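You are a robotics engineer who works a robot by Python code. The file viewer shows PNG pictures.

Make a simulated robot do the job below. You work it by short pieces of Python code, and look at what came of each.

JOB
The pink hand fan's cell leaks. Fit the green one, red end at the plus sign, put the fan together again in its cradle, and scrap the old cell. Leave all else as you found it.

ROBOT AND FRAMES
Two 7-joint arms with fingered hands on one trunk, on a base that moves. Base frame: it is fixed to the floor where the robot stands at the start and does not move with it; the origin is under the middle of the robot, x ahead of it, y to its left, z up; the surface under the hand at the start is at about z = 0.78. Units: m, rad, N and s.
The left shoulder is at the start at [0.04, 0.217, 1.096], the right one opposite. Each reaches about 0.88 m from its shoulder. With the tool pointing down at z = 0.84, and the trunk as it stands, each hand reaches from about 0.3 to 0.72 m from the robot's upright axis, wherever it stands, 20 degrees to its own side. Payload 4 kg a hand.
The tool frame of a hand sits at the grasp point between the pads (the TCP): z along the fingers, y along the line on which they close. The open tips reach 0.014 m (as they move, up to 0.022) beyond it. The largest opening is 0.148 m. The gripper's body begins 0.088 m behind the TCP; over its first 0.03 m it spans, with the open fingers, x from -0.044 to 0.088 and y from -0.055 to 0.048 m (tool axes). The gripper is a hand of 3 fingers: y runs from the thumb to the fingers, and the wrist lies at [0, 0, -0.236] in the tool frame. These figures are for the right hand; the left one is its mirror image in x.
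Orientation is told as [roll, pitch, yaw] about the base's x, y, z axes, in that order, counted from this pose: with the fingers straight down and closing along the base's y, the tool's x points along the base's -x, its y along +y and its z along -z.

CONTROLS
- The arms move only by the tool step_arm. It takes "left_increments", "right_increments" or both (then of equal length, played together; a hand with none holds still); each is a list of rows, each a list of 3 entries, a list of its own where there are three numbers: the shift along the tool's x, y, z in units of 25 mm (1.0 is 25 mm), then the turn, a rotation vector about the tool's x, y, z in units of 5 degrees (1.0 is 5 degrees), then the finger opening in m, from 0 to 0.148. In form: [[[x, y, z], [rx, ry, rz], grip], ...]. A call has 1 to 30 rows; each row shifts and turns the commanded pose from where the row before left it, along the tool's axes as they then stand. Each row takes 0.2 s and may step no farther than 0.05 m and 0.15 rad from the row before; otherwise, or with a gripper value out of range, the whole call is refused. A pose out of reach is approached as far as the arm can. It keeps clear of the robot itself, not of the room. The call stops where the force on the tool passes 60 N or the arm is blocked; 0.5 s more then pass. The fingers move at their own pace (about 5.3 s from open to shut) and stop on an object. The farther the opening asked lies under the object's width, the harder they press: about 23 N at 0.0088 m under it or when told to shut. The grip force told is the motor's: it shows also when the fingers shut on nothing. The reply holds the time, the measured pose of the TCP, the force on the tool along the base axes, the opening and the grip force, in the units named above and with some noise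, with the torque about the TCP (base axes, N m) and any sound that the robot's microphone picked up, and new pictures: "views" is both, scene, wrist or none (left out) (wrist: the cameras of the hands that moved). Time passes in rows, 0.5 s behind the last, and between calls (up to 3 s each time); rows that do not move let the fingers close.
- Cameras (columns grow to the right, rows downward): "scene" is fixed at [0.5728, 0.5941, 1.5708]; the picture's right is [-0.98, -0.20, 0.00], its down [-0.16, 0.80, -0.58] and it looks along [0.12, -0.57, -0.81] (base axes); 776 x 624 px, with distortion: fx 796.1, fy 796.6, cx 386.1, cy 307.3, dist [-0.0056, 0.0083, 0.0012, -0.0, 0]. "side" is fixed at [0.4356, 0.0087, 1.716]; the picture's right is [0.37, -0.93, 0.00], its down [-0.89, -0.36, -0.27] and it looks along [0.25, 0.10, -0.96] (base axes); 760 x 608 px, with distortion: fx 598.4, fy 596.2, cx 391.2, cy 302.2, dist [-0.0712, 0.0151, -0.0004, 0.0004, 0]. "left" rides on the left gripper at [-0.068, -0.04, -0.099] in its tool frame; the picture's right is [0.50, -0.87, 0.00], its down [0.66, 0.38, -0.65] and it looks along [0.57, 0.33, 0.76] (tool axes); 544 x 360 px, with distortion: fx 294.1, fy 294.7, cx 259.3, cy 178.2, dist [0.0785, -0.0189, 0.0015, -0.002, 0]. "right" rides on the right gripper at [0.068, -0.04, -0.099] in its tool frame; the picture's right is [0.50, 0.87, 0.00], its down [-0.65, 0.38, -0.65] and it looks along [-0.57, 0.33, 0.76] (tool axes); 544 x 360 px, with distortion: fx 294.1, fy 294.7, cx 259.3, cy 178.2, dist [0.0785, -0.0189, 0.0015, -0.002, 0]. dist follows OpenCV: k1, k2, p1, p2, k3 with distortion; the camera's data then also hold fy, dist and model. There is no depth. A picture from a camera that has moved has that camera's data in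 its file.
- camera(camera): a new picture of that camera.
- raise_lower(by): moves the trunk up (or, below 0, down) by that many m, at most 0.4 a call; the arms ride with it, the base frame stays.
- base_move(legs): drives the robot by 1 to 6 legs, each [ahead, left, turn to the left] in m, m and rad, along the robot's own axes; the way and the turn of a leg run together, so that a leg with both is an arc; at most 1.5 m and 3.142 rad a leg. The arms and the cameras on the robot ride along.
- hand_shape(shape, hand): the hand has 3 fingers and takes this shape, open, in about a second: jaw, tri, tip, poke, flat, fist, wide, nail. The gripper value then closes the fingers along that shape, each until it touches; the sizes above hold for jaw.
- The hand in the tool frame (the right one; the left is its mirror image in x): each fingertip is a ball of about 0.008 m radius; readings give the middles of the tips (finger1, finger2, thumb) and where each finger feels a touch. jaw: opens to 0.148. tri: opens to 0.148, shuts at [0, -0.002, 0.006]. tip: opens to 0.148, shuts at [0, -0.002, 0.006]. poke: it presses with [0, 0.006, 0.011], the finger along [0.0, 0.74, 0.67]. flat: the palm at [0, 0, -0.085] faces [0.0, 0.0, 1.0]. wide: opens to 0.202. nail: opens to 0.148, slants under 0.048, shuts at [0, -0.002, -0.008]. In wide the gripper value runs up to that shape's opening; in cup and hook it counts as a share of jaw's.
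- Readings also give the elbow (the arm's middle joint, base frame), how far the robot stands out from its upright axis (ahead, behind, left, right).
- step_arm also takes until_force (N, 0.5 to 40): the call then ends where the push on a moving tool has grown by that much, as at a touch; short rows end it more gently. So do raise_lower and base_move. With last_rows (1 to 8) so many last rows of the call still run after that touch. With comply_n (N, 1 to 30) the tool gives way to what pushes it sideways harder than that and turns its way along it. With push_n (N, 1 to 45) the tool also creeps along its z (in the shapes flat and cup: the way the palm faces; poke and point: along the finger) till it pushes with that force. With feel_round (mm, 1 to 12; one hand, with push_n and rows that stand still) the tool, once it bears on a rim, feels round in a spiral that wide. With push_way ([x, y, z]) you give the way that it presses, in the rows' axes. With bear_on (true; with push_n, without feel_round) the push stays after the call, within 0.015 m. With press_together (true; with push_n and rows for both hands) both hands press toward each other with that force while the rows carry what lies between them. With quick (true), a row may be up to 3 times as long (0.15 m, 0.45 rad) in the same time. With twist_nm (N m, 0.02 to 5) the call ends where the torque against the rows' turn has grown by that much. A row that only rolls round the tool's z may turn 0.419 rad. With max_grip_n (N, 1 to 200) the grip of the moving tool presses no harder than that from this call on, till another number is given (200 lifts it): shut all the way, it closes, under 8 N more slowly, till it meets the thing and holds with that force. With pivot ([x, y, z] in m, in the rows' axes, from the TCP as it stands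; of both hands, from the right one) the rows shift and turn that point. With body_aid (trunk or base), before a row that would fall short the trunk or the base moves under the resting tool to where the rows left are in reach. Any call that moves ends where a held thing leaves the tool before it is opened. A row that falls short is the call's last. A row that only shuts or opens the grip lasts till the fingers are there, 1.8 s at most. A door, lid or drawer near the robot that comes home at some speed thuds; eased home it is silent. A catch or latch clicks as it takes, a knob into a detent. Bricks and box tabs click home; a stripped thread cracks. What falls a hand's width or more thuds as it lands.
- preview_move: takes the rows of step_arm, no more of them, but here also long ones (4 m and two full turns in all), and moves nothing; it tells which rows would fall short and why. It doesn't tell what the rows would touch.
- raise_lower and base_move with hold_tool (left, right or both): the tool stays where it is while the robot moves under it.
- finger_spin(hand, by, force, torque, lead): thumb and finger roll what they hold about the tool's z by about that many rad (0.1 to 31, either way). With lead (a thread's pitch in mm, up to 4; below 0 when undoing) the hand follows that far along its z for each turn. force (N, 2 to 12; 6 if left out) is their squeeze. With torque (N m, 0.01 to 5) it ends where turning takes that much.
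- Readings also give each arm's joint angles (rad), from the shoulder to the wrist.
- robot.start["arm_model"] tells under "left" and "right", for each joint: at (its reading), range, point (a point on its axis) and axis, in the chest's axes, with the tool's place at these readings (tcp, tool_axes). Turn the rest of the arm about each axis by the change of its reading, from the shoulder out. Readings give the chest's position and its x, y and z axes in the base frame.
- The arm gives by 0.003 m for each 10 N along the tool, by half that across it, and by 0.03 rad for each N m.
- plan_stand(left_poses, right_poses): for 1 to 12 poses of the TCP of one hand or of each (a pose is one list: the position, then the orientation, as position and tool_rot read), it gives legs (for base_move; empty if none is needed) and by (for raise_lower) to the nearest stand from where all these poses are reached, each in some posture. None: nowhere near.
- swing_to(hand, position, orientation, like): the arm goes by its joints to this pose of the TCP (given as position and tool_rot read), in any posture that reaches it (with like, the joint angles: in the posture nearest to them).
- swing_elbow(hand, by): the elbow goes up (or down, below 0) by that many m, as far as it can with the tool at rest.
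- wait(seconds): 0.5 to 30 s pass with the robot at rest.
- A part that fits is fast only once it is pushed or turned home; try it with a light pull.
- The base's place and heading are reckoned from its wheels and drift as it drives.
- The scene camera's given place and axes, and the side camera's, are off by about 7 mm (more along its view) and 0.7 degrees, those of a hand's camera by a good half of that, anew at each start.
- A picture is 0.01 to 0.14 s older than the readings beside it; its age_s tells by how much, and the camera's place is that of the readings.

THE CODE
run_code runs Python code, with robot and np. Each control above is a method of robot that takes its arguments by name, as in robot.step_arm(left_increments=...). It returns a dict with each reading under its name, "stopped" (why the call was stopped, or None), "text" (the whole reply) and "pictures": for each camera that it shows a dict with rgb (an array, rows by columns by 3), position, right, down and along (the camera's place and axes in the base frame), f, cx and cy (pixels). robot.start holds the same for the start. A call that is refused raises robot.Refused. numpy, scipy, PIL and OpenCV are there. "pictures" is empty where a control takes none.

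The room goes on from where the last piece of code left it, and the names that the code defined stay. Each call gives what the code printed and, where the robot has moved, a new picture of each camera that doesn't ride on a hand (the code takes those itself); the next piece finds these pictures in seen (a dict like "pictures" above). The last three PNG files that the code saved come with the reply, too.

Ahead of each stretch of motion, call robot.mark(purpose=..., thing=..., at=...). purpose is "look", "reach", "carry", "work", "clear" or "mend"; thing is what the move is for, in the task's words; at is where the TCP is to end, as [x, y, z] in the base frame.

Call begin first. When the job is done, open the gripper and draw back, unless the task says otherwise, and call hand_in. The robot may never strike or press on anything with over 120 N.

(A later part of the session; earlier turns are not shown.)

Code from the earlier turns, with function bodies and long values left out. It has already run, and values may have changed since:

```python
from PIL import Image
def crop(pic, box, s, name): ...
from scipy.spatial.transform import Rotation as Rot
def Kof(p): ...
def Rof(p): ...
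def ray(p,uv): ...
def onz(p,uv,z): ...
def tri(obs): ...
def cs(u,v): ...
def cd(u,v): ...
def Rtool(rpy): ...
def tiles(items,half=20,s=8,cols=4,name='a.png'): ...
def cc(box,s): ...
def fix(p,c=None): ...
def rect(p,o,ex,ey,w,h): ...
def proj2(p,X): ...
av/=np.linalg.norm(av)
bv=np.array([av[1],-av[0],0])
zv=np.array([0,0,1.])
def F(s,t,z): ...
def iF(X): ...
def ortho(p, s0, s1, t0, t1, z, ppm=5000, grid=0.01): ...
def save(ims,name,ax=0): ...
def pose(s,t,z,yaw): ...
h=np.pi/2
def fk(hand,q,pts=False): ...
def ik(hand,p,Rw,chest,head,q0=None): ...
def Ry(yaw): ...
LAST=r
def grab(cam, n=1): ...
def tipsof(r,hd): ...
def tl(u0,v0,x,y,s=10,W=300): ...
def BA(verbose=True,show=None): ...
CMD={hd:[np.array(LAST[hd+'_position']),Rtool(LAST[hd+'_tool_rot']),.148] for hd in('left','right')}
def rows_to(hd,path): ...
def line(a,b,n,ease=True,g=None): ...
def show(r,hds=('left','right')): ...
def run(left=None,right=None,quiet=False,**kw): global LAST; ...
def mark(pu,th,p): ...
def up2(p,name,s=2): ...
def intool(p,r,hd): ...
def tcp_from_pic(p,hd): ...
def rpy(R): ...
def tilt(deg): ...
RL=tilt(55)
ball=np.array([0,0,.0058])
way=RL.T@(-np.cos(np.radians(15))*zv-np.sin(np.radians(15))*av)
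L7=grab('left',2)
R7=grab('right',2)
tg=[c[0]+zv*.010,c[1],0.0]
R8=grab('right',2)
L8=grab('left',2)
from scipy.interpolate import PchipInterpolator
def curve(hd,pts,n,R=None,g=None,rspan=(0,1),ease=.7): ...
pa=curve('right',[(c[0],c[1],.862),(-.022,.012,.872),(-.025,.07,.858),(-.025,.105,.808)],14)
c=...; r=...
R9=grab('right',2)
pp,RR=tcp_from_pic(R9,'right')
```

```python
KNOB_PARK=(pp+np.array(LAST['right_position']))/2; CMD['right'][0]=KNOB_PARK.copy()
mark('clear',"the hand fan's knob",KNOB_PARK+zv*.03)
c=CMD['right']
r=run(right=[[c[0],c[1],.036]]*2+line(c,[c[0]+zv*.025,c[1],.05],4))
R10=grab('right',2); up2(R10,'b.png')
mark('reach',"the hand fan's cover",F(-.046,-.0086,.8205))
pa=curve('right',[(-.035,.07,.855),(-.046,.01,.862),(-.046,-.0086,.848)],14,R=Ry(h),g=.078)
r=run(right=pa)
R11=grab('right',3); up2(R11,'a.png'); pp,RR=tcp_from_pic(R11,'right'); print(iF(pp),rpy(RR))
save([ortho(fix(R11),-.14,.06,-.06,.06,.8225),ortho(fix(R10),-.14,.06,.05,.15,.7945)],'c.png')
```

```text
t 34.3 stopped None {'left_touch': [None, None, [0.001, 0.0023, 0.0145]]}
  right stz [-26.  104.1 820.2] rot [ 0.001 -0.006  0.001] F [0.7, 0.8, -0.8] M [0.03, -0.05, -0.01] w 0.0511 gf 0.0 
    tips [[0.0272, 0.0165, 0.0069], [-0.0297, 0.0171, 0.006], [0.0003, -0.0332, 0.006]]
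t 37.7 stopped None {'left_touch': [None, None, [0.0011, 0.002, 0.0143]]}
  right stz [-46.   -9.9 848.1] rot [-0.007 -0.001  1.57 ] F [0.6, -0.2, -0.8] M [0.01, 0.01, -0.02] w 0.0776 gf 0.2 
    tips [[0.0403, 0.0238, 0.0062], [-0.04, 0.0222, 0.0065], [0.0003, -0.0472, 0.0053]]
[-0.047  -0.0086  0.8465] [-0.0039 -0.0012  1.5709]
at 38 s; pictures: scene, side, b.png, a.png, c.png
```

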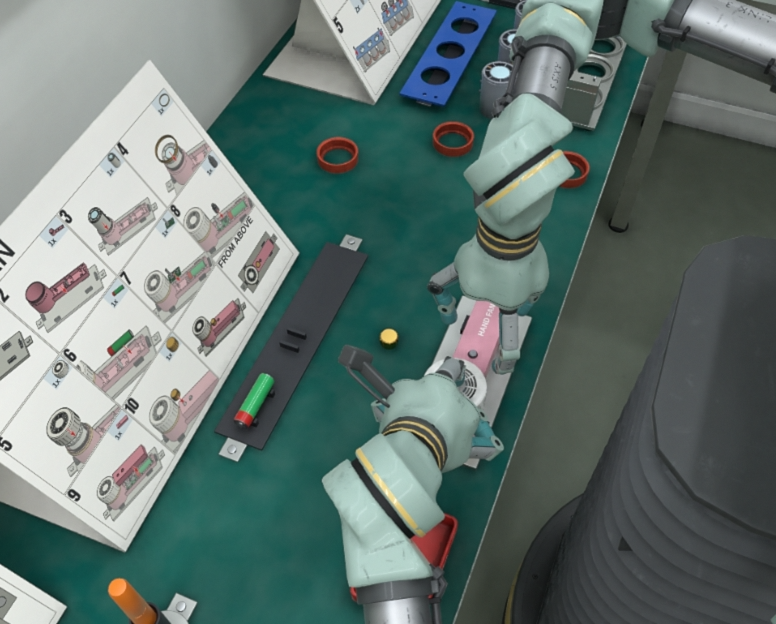

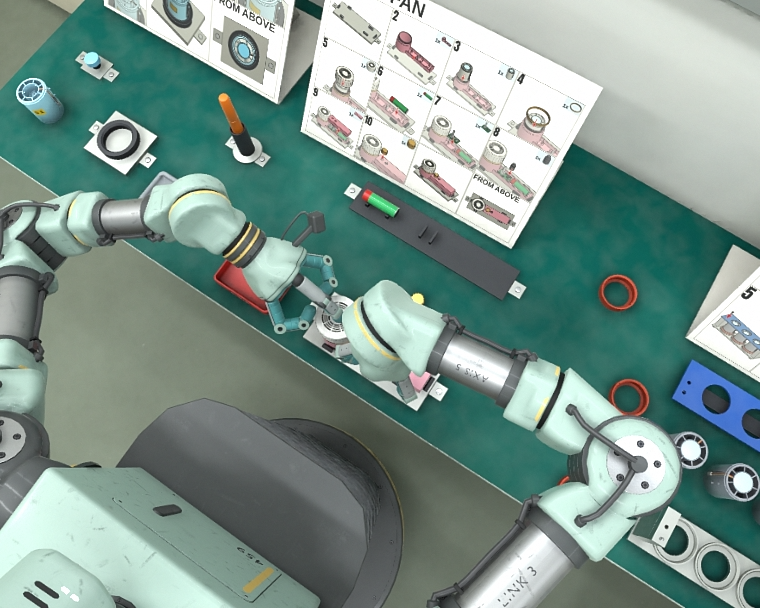

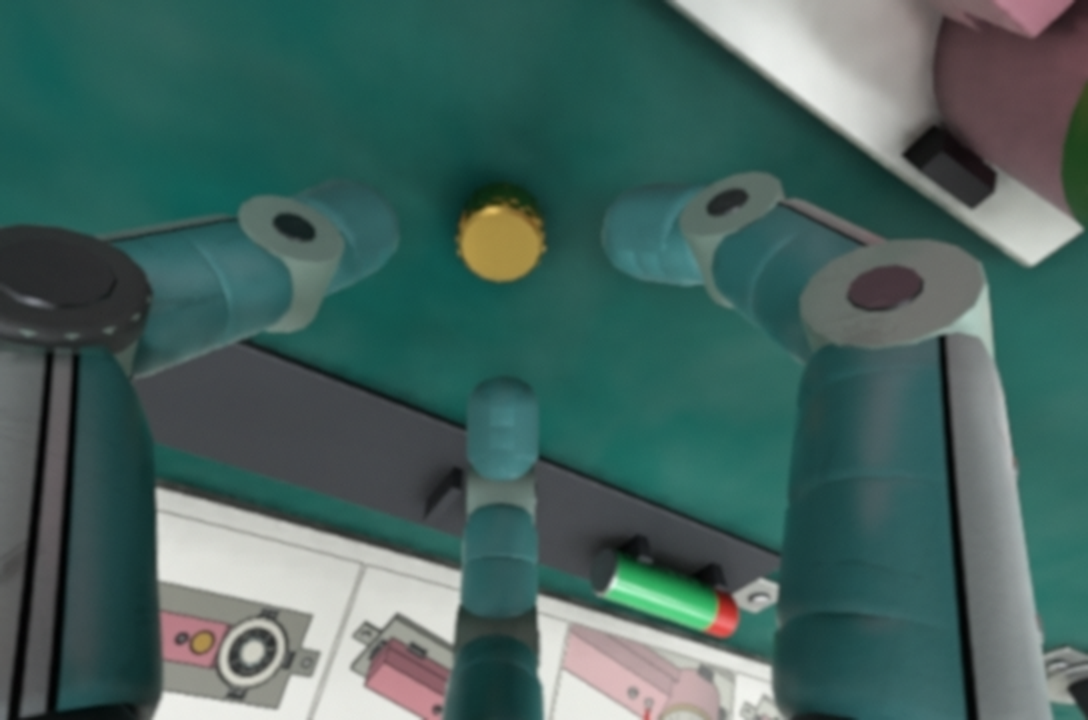

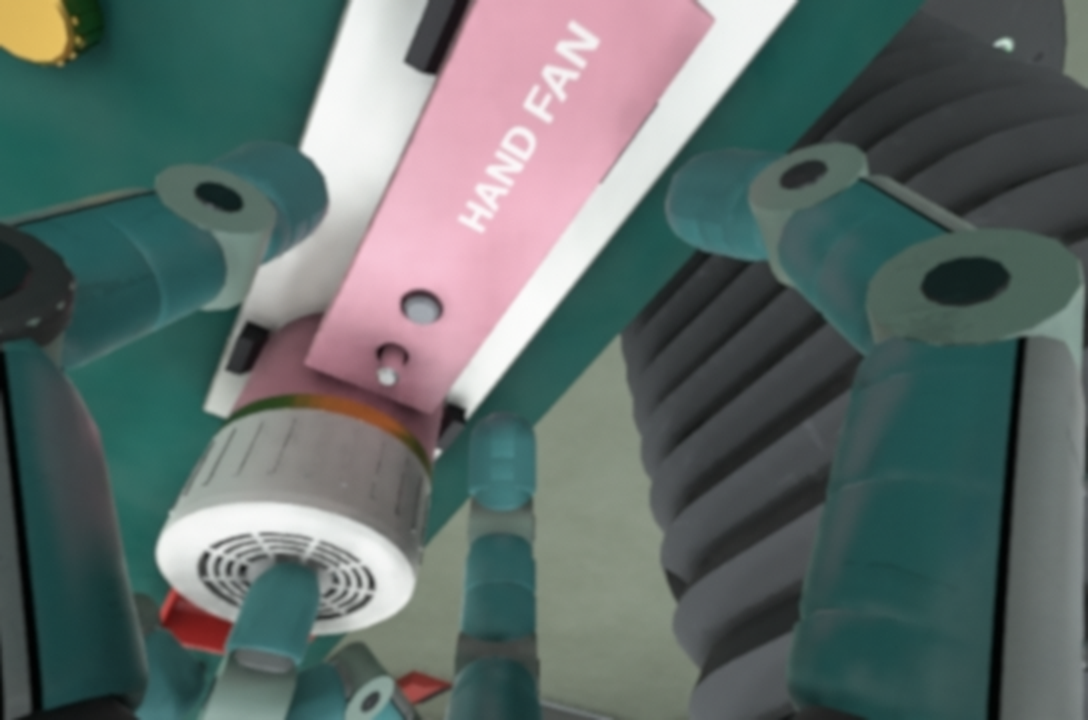

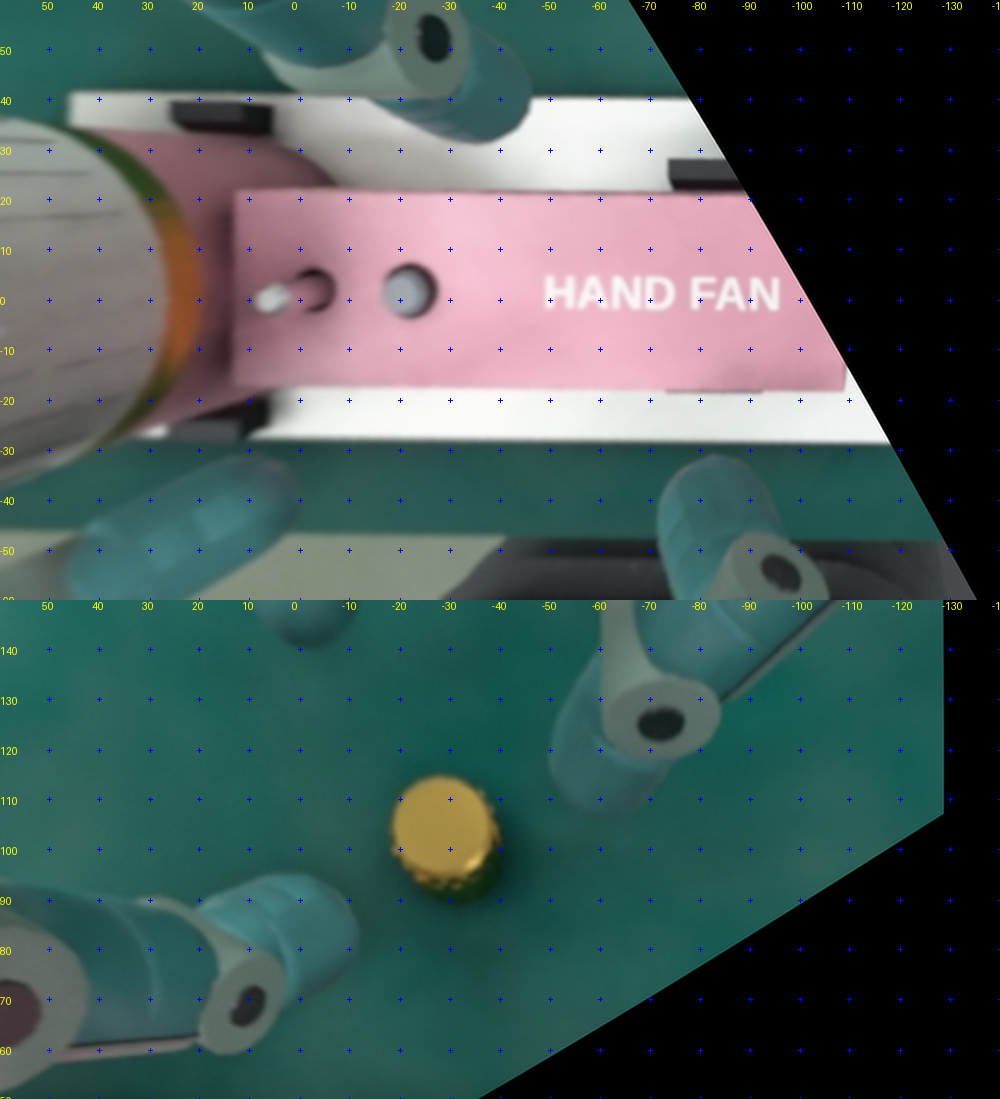

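```python
CMD['right'][0]=(pp+np.array(LAST['right_position']))/2
tg=[F(-.046,-.0078,.8205),Ry(h),.070]
r=run(right=line(CMD['right'],tg,6),until_force=4)
if not r['stopped']:
    c=CMD['right']; r=run(right=[[c[0],c[1],0.0]]*3,max_grip_n=16); show(r,['left'])
R12=grab('right',3); up2(R12,'a.png'); pp,RR=tcp_from_pic(R12,'right'); print(iF(pp),rpy(RR))
```

```text
t 39.4 stopped None {'left_touch': [None, None, [0.0005, 0.0023, 0.0141]]}
  right stz [-44.8  -8.5 819.8] rot [-0.005 -0.003  1.569] F [0.9, 0.6, 0.4] M [-0.03, -0.01, 0.01] w 0.0698 gf 0.1 
    tips [[0.0369, 0.0213, 0.0057], [-0.0374, 0.0207, 0.0061], [0.0, -0.0427, 0.0057]]
t 44.2 stopped None {'left_mean force': [0.1, 2.23, 16.31], 'left_touch': [None, None, [0.0011, 0.0018, 0.0128]], 'right_mean force': [-3.08, -1.14, 0.72], 'right_touch': [[0.002, 0.0077, 0.0065], [-0.0168, 0.0069, 0.0036], [-0.0002, -0.032, 0.0063]]}
  right stz [-45.7  -9.  819.7] rot [-0.001 -0.003  1.572] F [-5.9, -1.8, 1.6] M [0.02, 0.05, 0.06] w 0.0394 gf 15.4 
    tips [[0.0023, 0.0128, 0.0054], [-0.0168, 0.0133, 0.0019], [-0.0001, -0.0367, 0.0058]]
t 44.2 stopped None {'left_mean force': [0.1, 2.23, 16.31], 'left_touch': [None, None, [0.0011, 0.0018, 0.0128]], 'right_mean force': [-3.08, -1.14, 0.72], 'right_touch': [[0.002, 0.0077, 0.0065], [-0.0168, 0.0069, 0.0036], [-0.0002, -0.032, 0.0063]]}
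  left stz [ 52.4   1.6 876. ] rot [-0.97  -0.004  0.006] F [1.3, 1.9, 15.1] M [-0.14, 0.07, 0.01] w 0.0 gf 0.0 
    tips [[-0.016, 0.0103, -0.0328], [0.0159, 0.009, -0.0317], [-0.0007, -0.0001, 0.0057]]
[-0.0469 -0.0092  0.8205] [-0.0018  0.0006  1.5709]
at 44 s; pictures: scene, side, a.png
```

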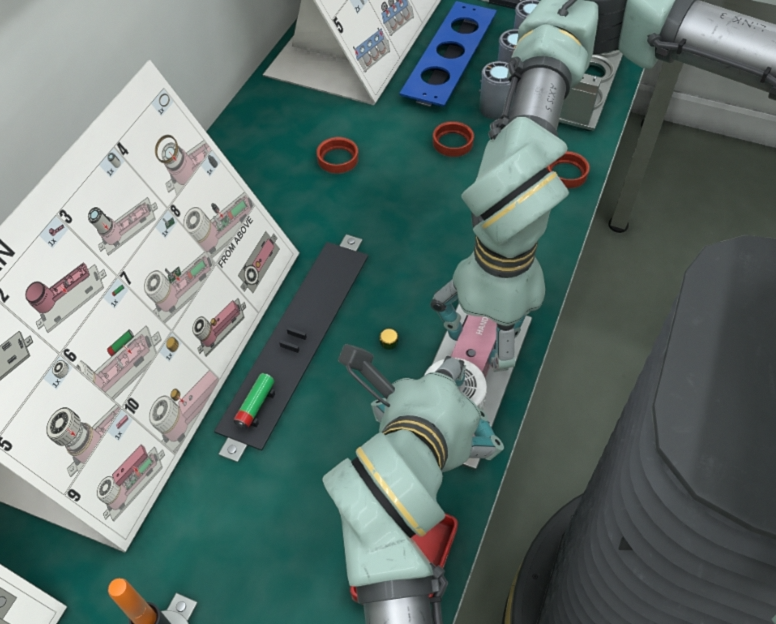

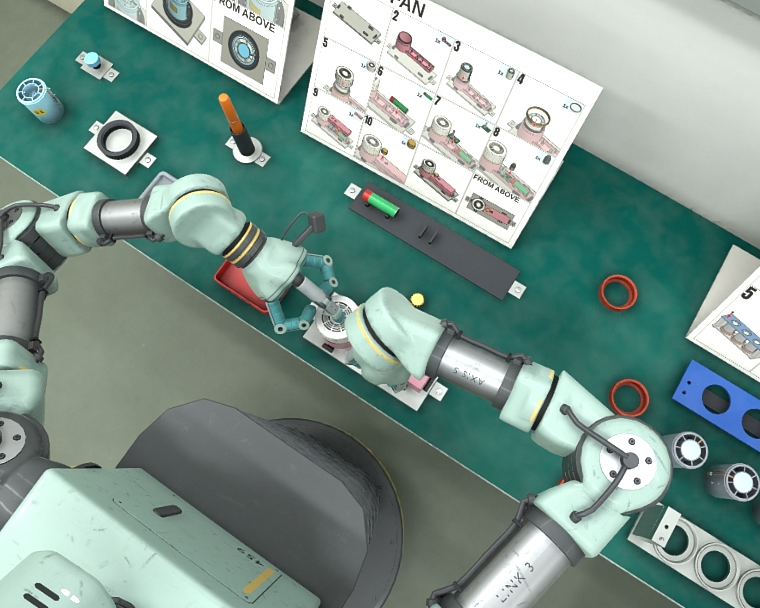

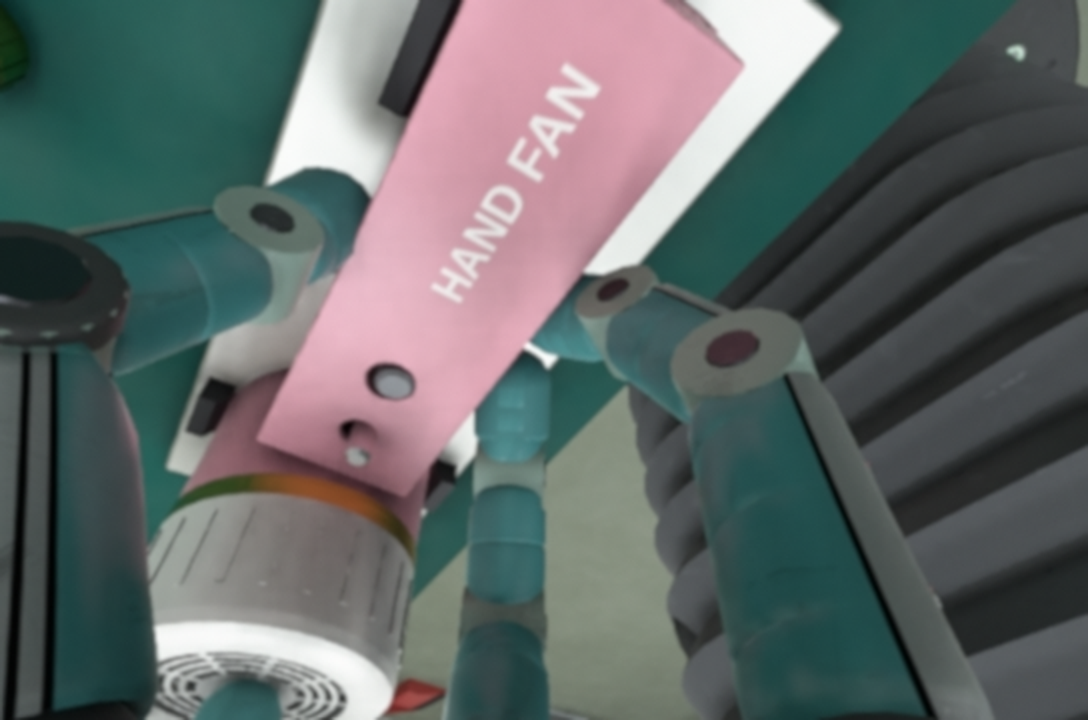

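```python
c=CMD['right']
mark('mend',"the hand fan's cover",c[0])
r=run(right=[[c[0],c[1],0.062]]*2)
r=run(right=[[c[0],c[1],0.050]]*4)
R12=grab('right',3); up2(R12,'a.png'); pp,RR=tcp_from_pic(R12,'right'); print(iF(pp),rpy(RR))
```

```text
t 46.3 stopped None {'left_mean force': [0.37, 2.87, 16.46], 'left_touch': [None, None, [0.0015, 0.0023, 0.014]], 'right_mean force': [-1.66, -0.54, 0.49]}
  right stz [-45.3  -9.  819.8] rot [-0.001 -0.001  1.572] F [-0.3, -0.3, 0.2] M [0.0, -0.03, 0.01] w 0.0619 gf 0.0 
    tips [[0.0339, 0.0198, 0.0059], [-0.0341, 0.0184, 0.0052], [0.0003, -0.0389, 0.0062]]
t 48.1 stopped None {'left_mean force': [0.1, 2.75, 16.41], 'left_touch': [None, None, [0.0007, 0.0026, 0.0139]], 'right_mean force': [0.88, -0.14, 0.31], 'right_touch': [[0.0267, 0.0096, 0.0046], [-0.0267, 0.0092, 0.0051], [-0.0002, -0.0292, 0.006]]}
  right stz [-45.3  -8.6 819.9] rot [-0.001 -0.001  1.572] F [0.9, 0.2, -0.4] M [0.01, -0.05, -0.03] w 0.0519 gf 4.0 
    tips [[0.0274, 0.0168, 0.0053], [-0.0272, 0.0166, 0.0044], [-0.0007, -0.0355, 0.0048]]
[-0.0465 -0.0089  0.8207] [-0.0018  0.0018  1.5706]
at 48 s; pictures: scene, side, a.png
```

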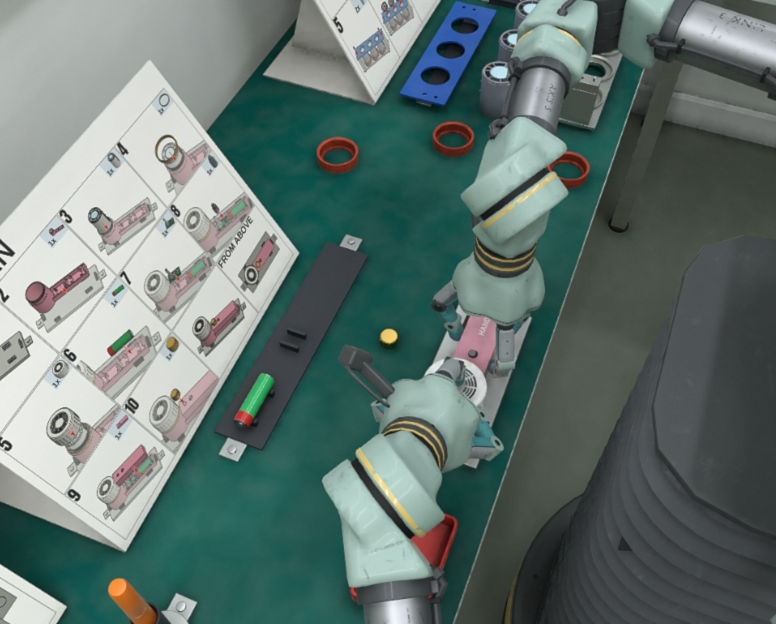

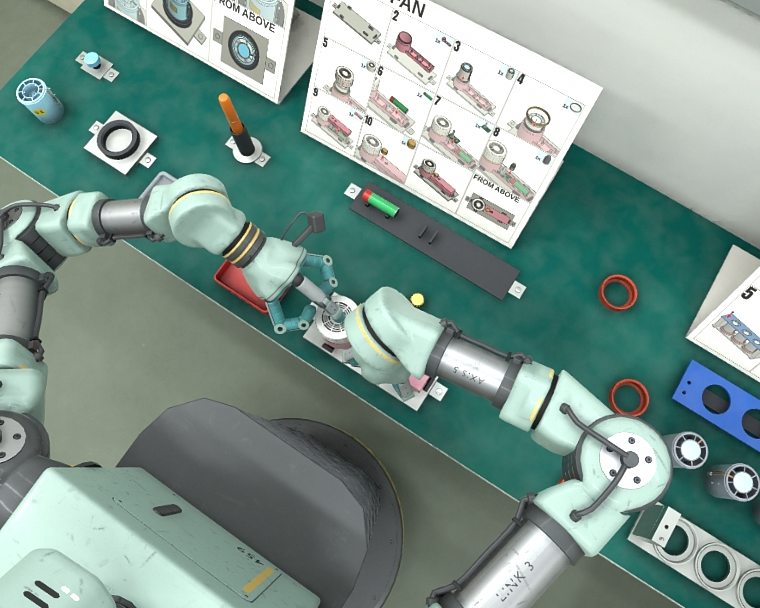

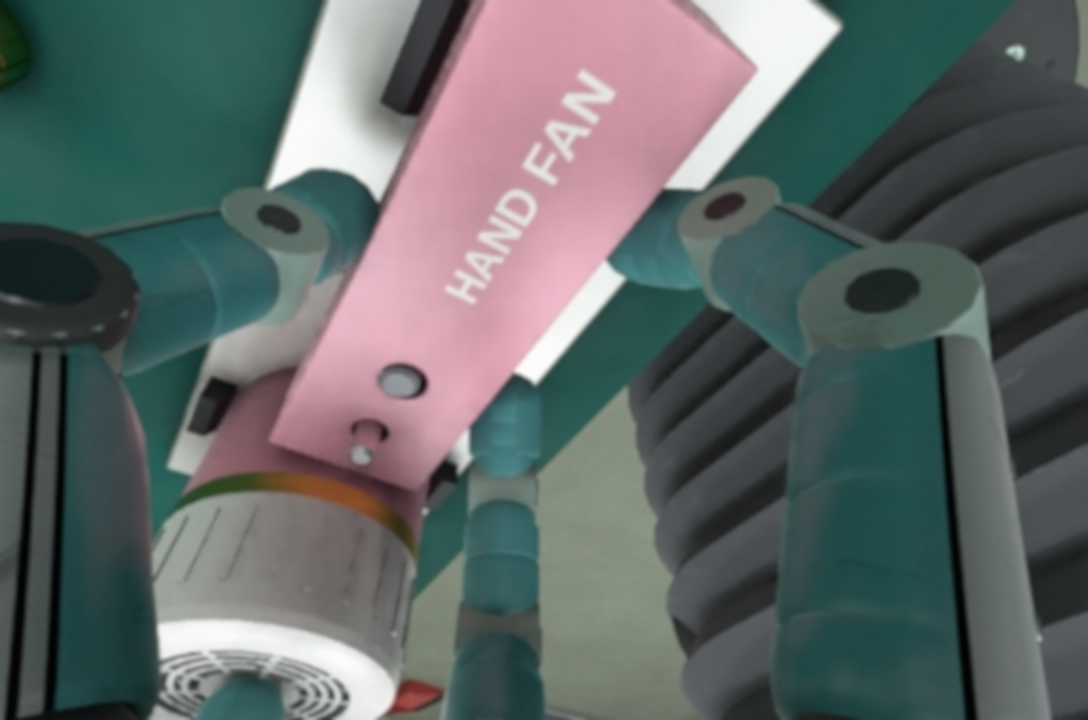

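```python
c=CMD['right']
mark('work',"the hand fan's cover",c[0]+zv*.04)
r=run(right=[[c[0],c[1],0.046]]*2)
COVER_CMD=[c[0].copy(),c[1].copy(),.046]; R13=grab('right',3); COVER_MEAS=(tcp_from_pic(R13,'right')[0]+np.array(LAST['right_position']))/2
c=CMD['right']; tg=[c[0]+zv*.007,c[1],.046]
r=run(right=line(c,tg,5,ease=False),until_force=16); show(r,['left'])
R14=grab('right',3); up2(R13,'a.png'); up2(R14,'b.png'); pp,RR=tcp_from_pic(R14,'right'); print(iF(pp),rpy(RR))
L=grab('left',2); up2(L,'c.png')
```

```text
t 49.1 stopped None {'left_mean force': [0.31, 1.77, 16.56], 'left_touch': [None, None, [0.0006, 0.003, 0.0149]], 'right_mean force': [1.04, -0.45, 0.38], 'right_touch': [[0.0191, 0.0093, 0.0027], [-0.0179, 0.0093, 0.0026], [0.0002, -0.0309, 0.0056]]}
  right stz [-45.6  -9.1 820.1] rot [-0.001 -0.001  1.572] F [0.0, 0.8, -0.3] M [0.03, -0.05, -0.02] w 0.0479 gf 6.4 
    tips [[0.0177, 0.0156, 0.0027], [-0.0177, 0.0148, 0.0032], [-0.0007, -0.0355, 0.0048]]
t 50.5 stopped None {'left_touch': [None, None, [0.001, 0.0018, 0.0137]], 'right_touch': [[0.0248, 0.0092, 0.0043], [-0.0235, 0.0092, 0.0048], [0.0007, -0.0305, 0.0066]]}
  right stz [-45.   -6.8 826.7] rot [ 0.002 -0.001  1.572] F [0.1, -0.5, -3.1] M [-0.09, 0.06, 0.04] w 0.05 gf 10.1 
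    tips [[0.0235, 0.0137, 0.0045], [-0.0234, 0.0143, 0.0051], [-0.0007, -0.0355, 0.0048]]
t 50.5 stopped None {'left_touch': [None, None, [0.001, 0.0018, 0.0137]], 'right_touch': [[0.0248, 0.0092, 0.0043], [-0.0235, 0.0092, 0.0048], [0.0007, -0.0305, 0.0066]]}
  left stz [ 51.6   1.8 873.8] rot [-0.973 -0.004  0.006] F [0.5, 2.6, 17.2] M [-0.13, 0.04, 0.01] w 0.0 gf 0.2 
    tips [[-0.016, 0.0103, -0.0328], [0.0159, 0.009, -0.0317], [-0.0007, -0.0001, 0.0057]]
[-0.0468 -0.0074  0.8265] [0.0008 0.0038 1.5733]
at 51 s; pictures: scene, side, a.png, b.png, c.png
```

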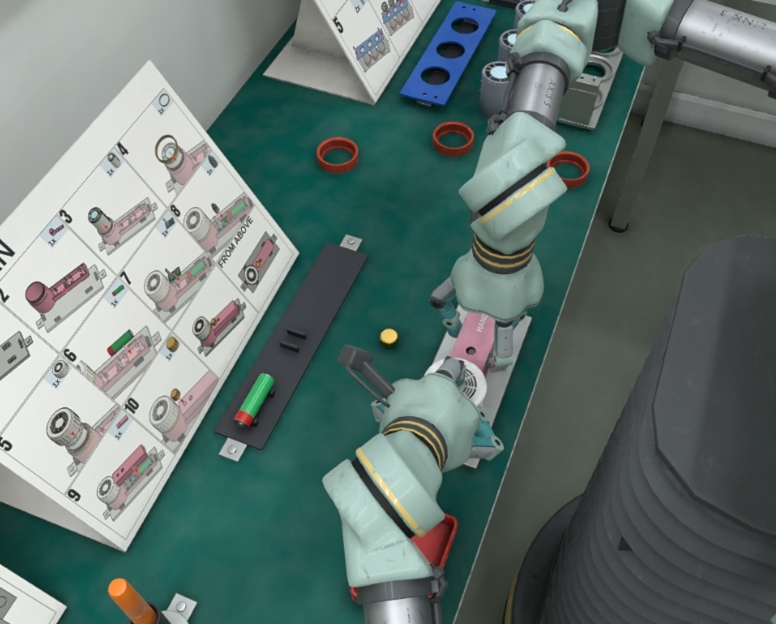

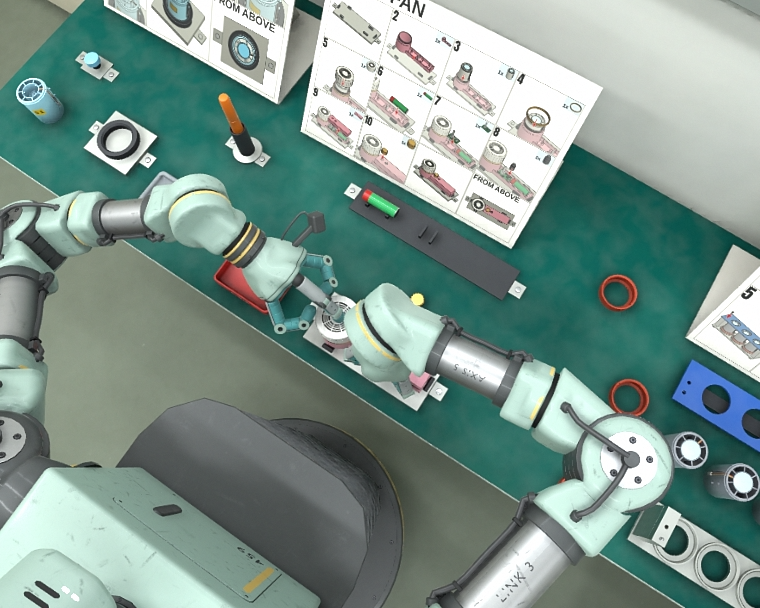

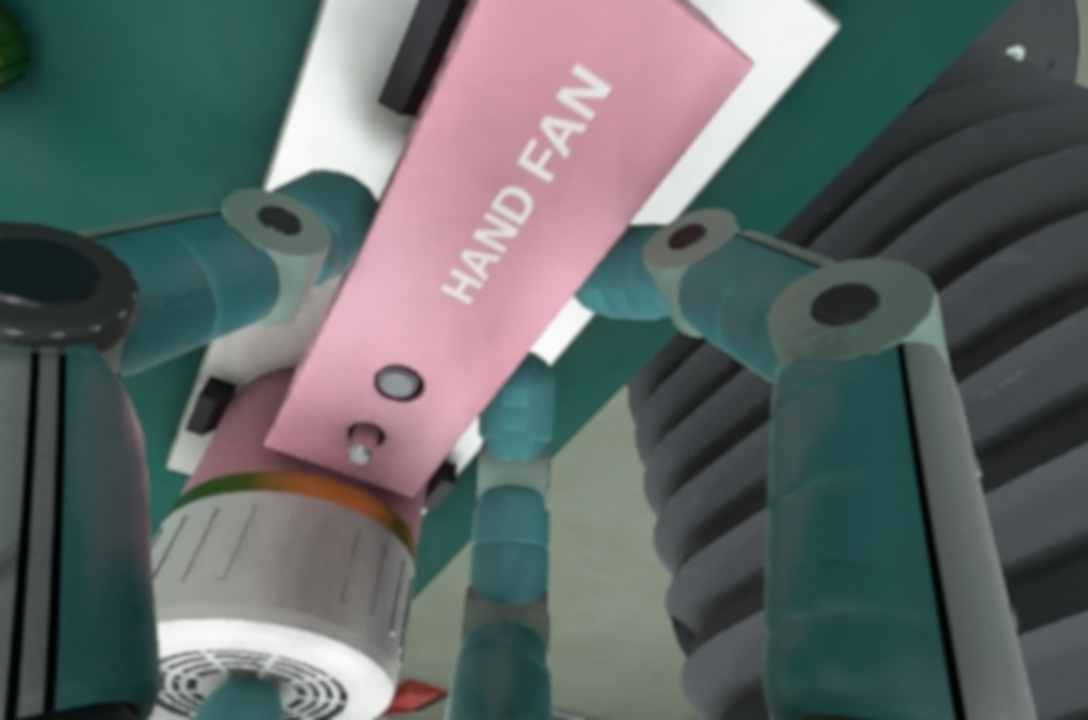

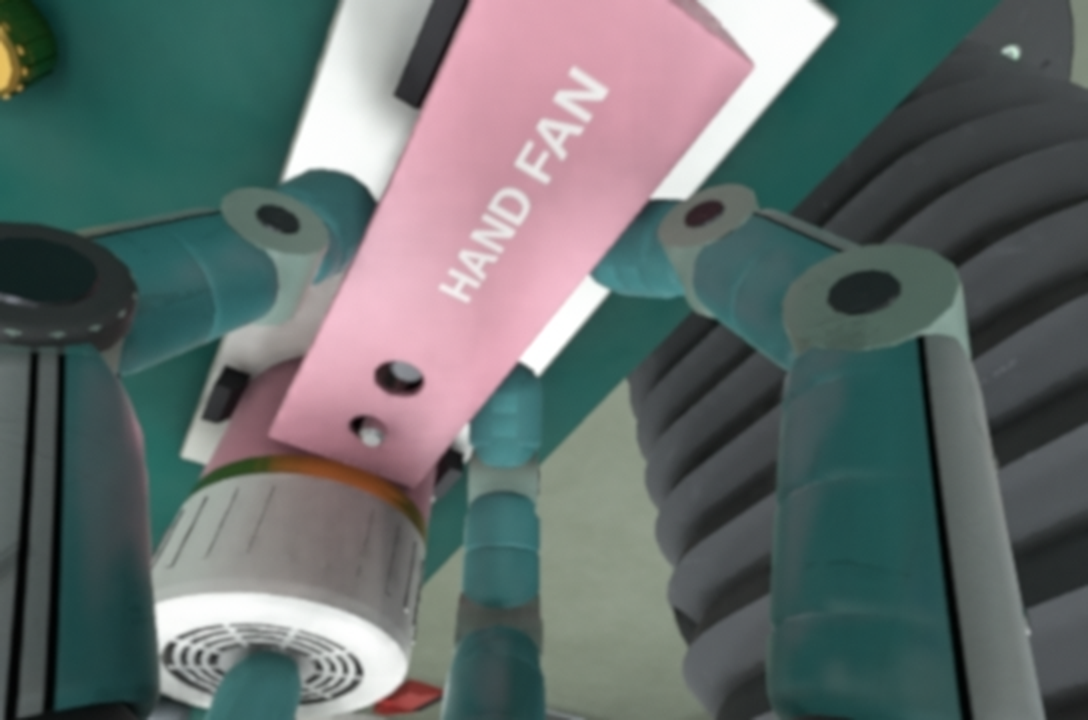

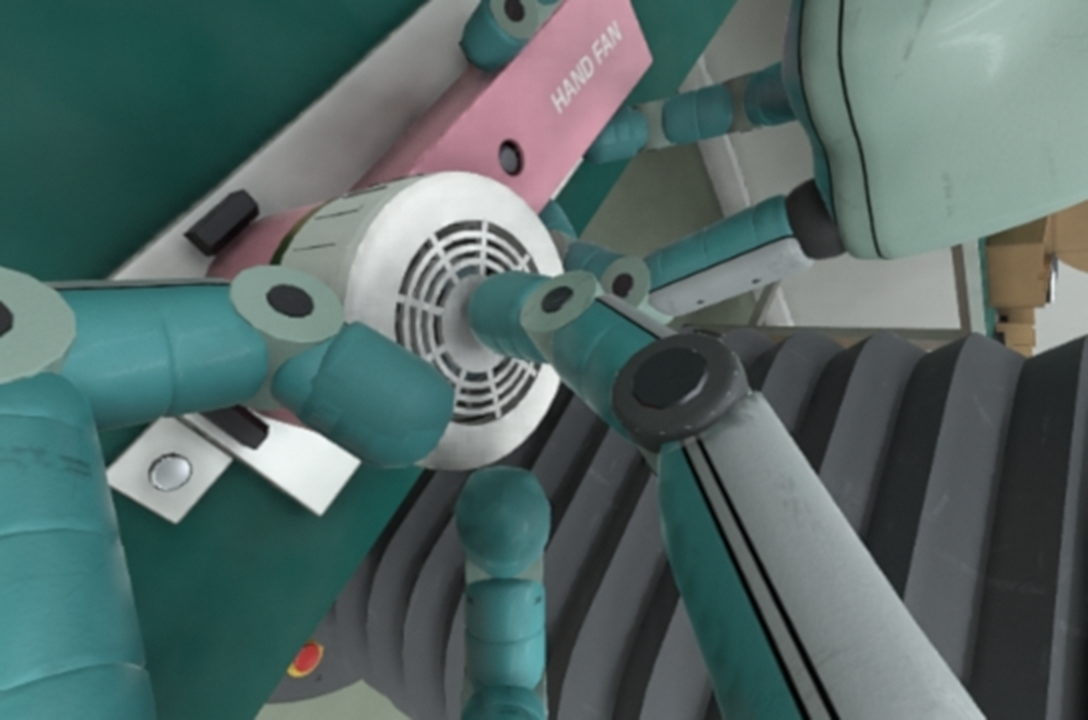

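```python
ims=[np.array(Image.fromarray(p['rgb']).crop((90,160,250,280)).resize((800,600),Image.LANCZOS)) for p in (R13,R14)]
save(ims,'a.png',1)
save([ortho(fix(R11),-.12,.04,-.03,.03,.8225,7000),ortho(fix(R13),-.12,.04,-.03,.03,.8235,7000),ortho(fix(R14),-.12,.04,-.03,.03,.8295,7000)],'b.png')
S=grab('scene',4); crop(S,(400,270,550,420),7,'c.png')
```

```text
at 51 s; pictures: a.png, b.png, c.png
```

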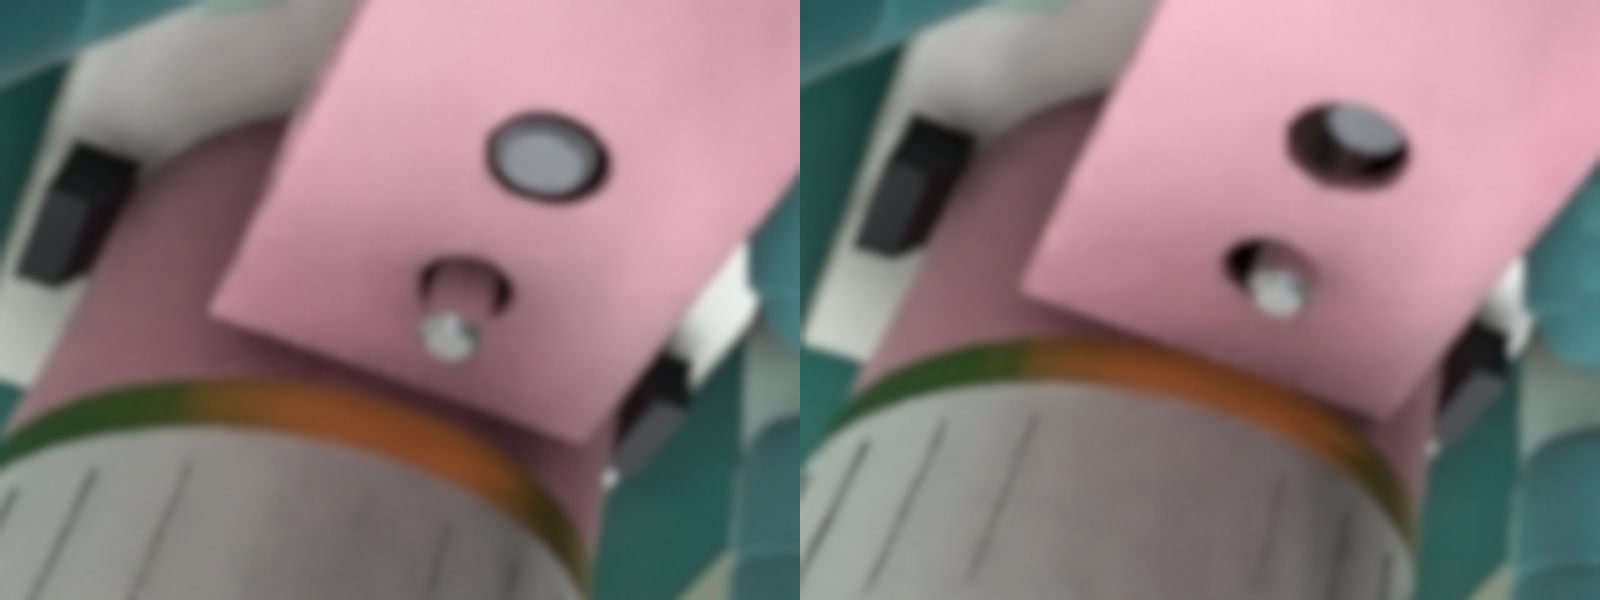

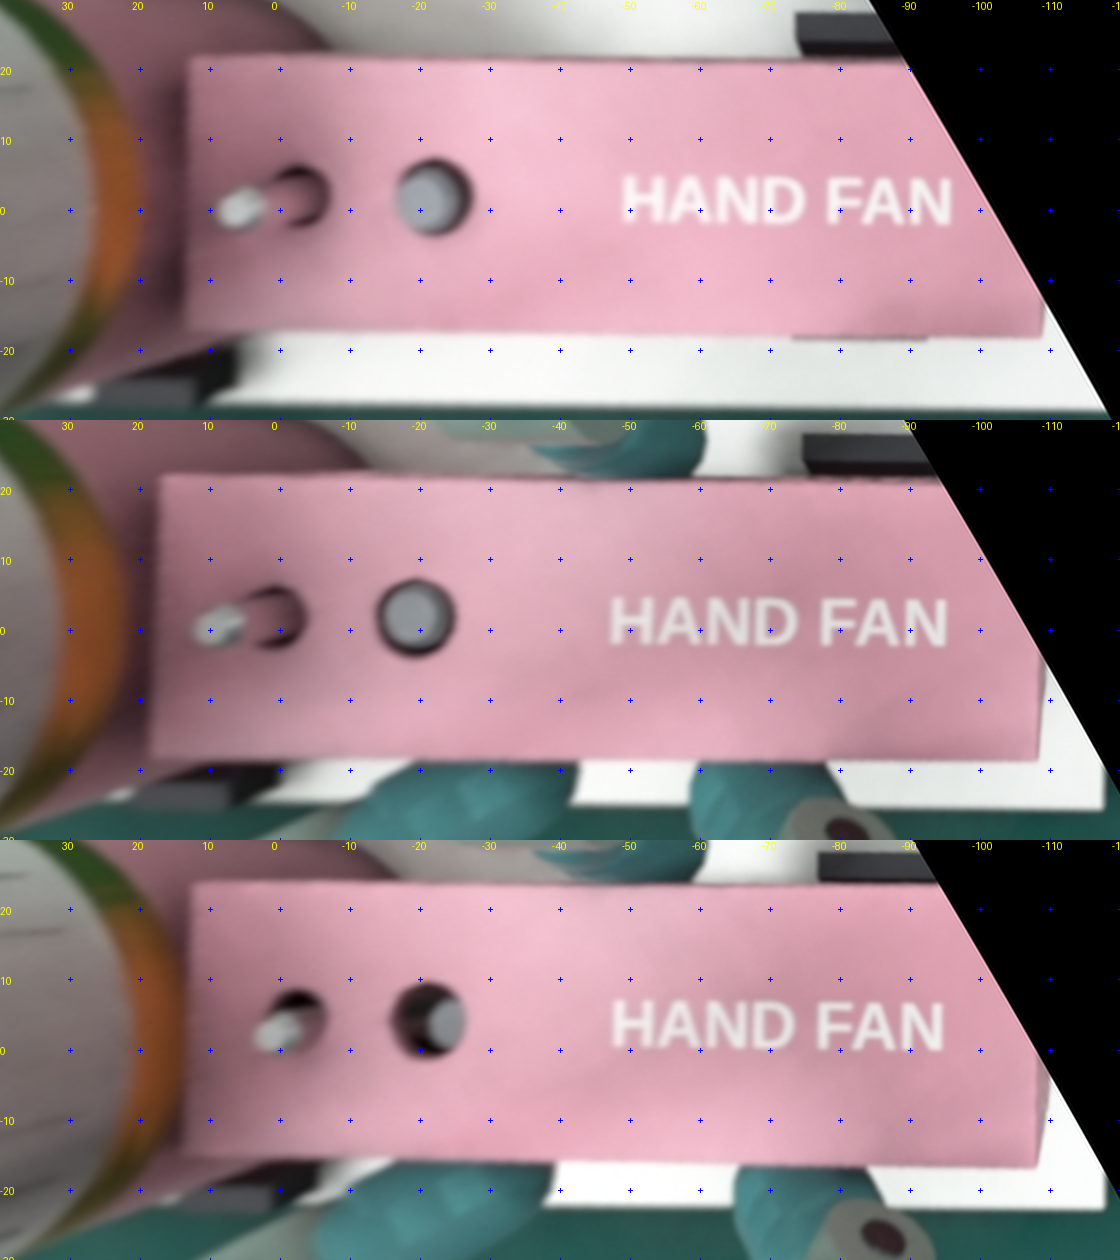

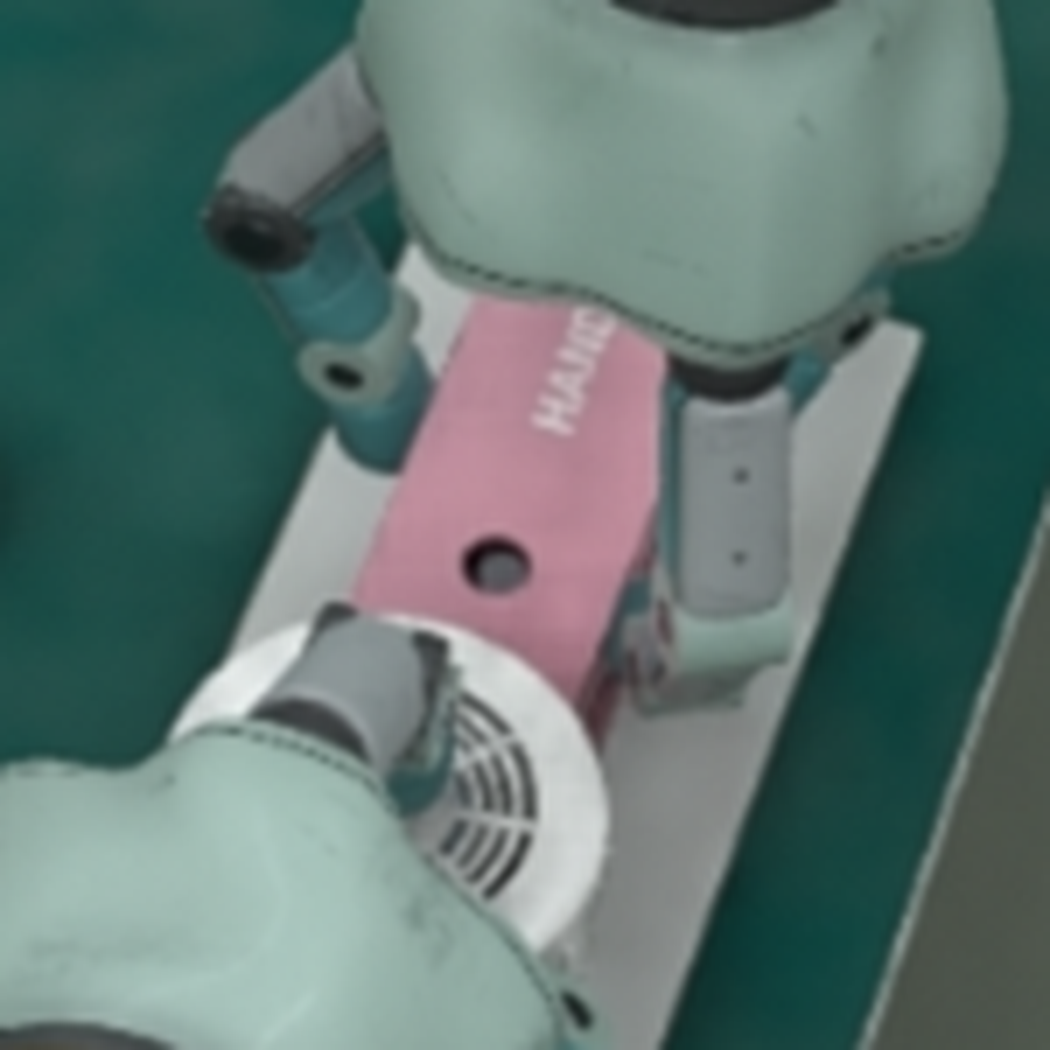

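```python
c=CMD['right']; p0=c[0].copy()
pa=[[p0+av*s+bv*t+zv*z,c[1],.046] for s,t,z in[(-.0008,-.0008,0),(-.0015,-.0015,0),(-.0015,-.0015,.001),(-.0015,-.0015,.003),(-.0015,-.0015,.005),(-.0018,-.0015,.007)]]
r=run(right=pa,until_force=5)
R15=grab('right',3); up2(R15,'a.png'); pp,RR=tcp_from_pic(R15,'right'); print(iF(pp),rpy(RR))
```

```text
t 52.2 stopped None {'left_touch': [None, None, [0.0011, 0.0023, 0.0141]], 'right_touch': [[0.0237, 0.0093, 0.004], [-0.0225, 0.0078, 0.005], [0.0002, -0.0311, 0.006]]}
  right stz [-47.1  -8.7 832.9] rot [0.004 0.001 1.572] F [1.0, 1.0, -2.1] M [-0.15, 0.1, -0.01] w 0.0499 gf 9.4 
    tips [[0.0223, 0.0143, 0.0041], [-0.0234, 0.0143, 0.0051], [-0.0001, -0.037, 0.0059]]
[-0.048  -0.0081  0.8321] [0.0005 0.0064 1.5714]
at 52 s; pictures: scene, side, a.png
```

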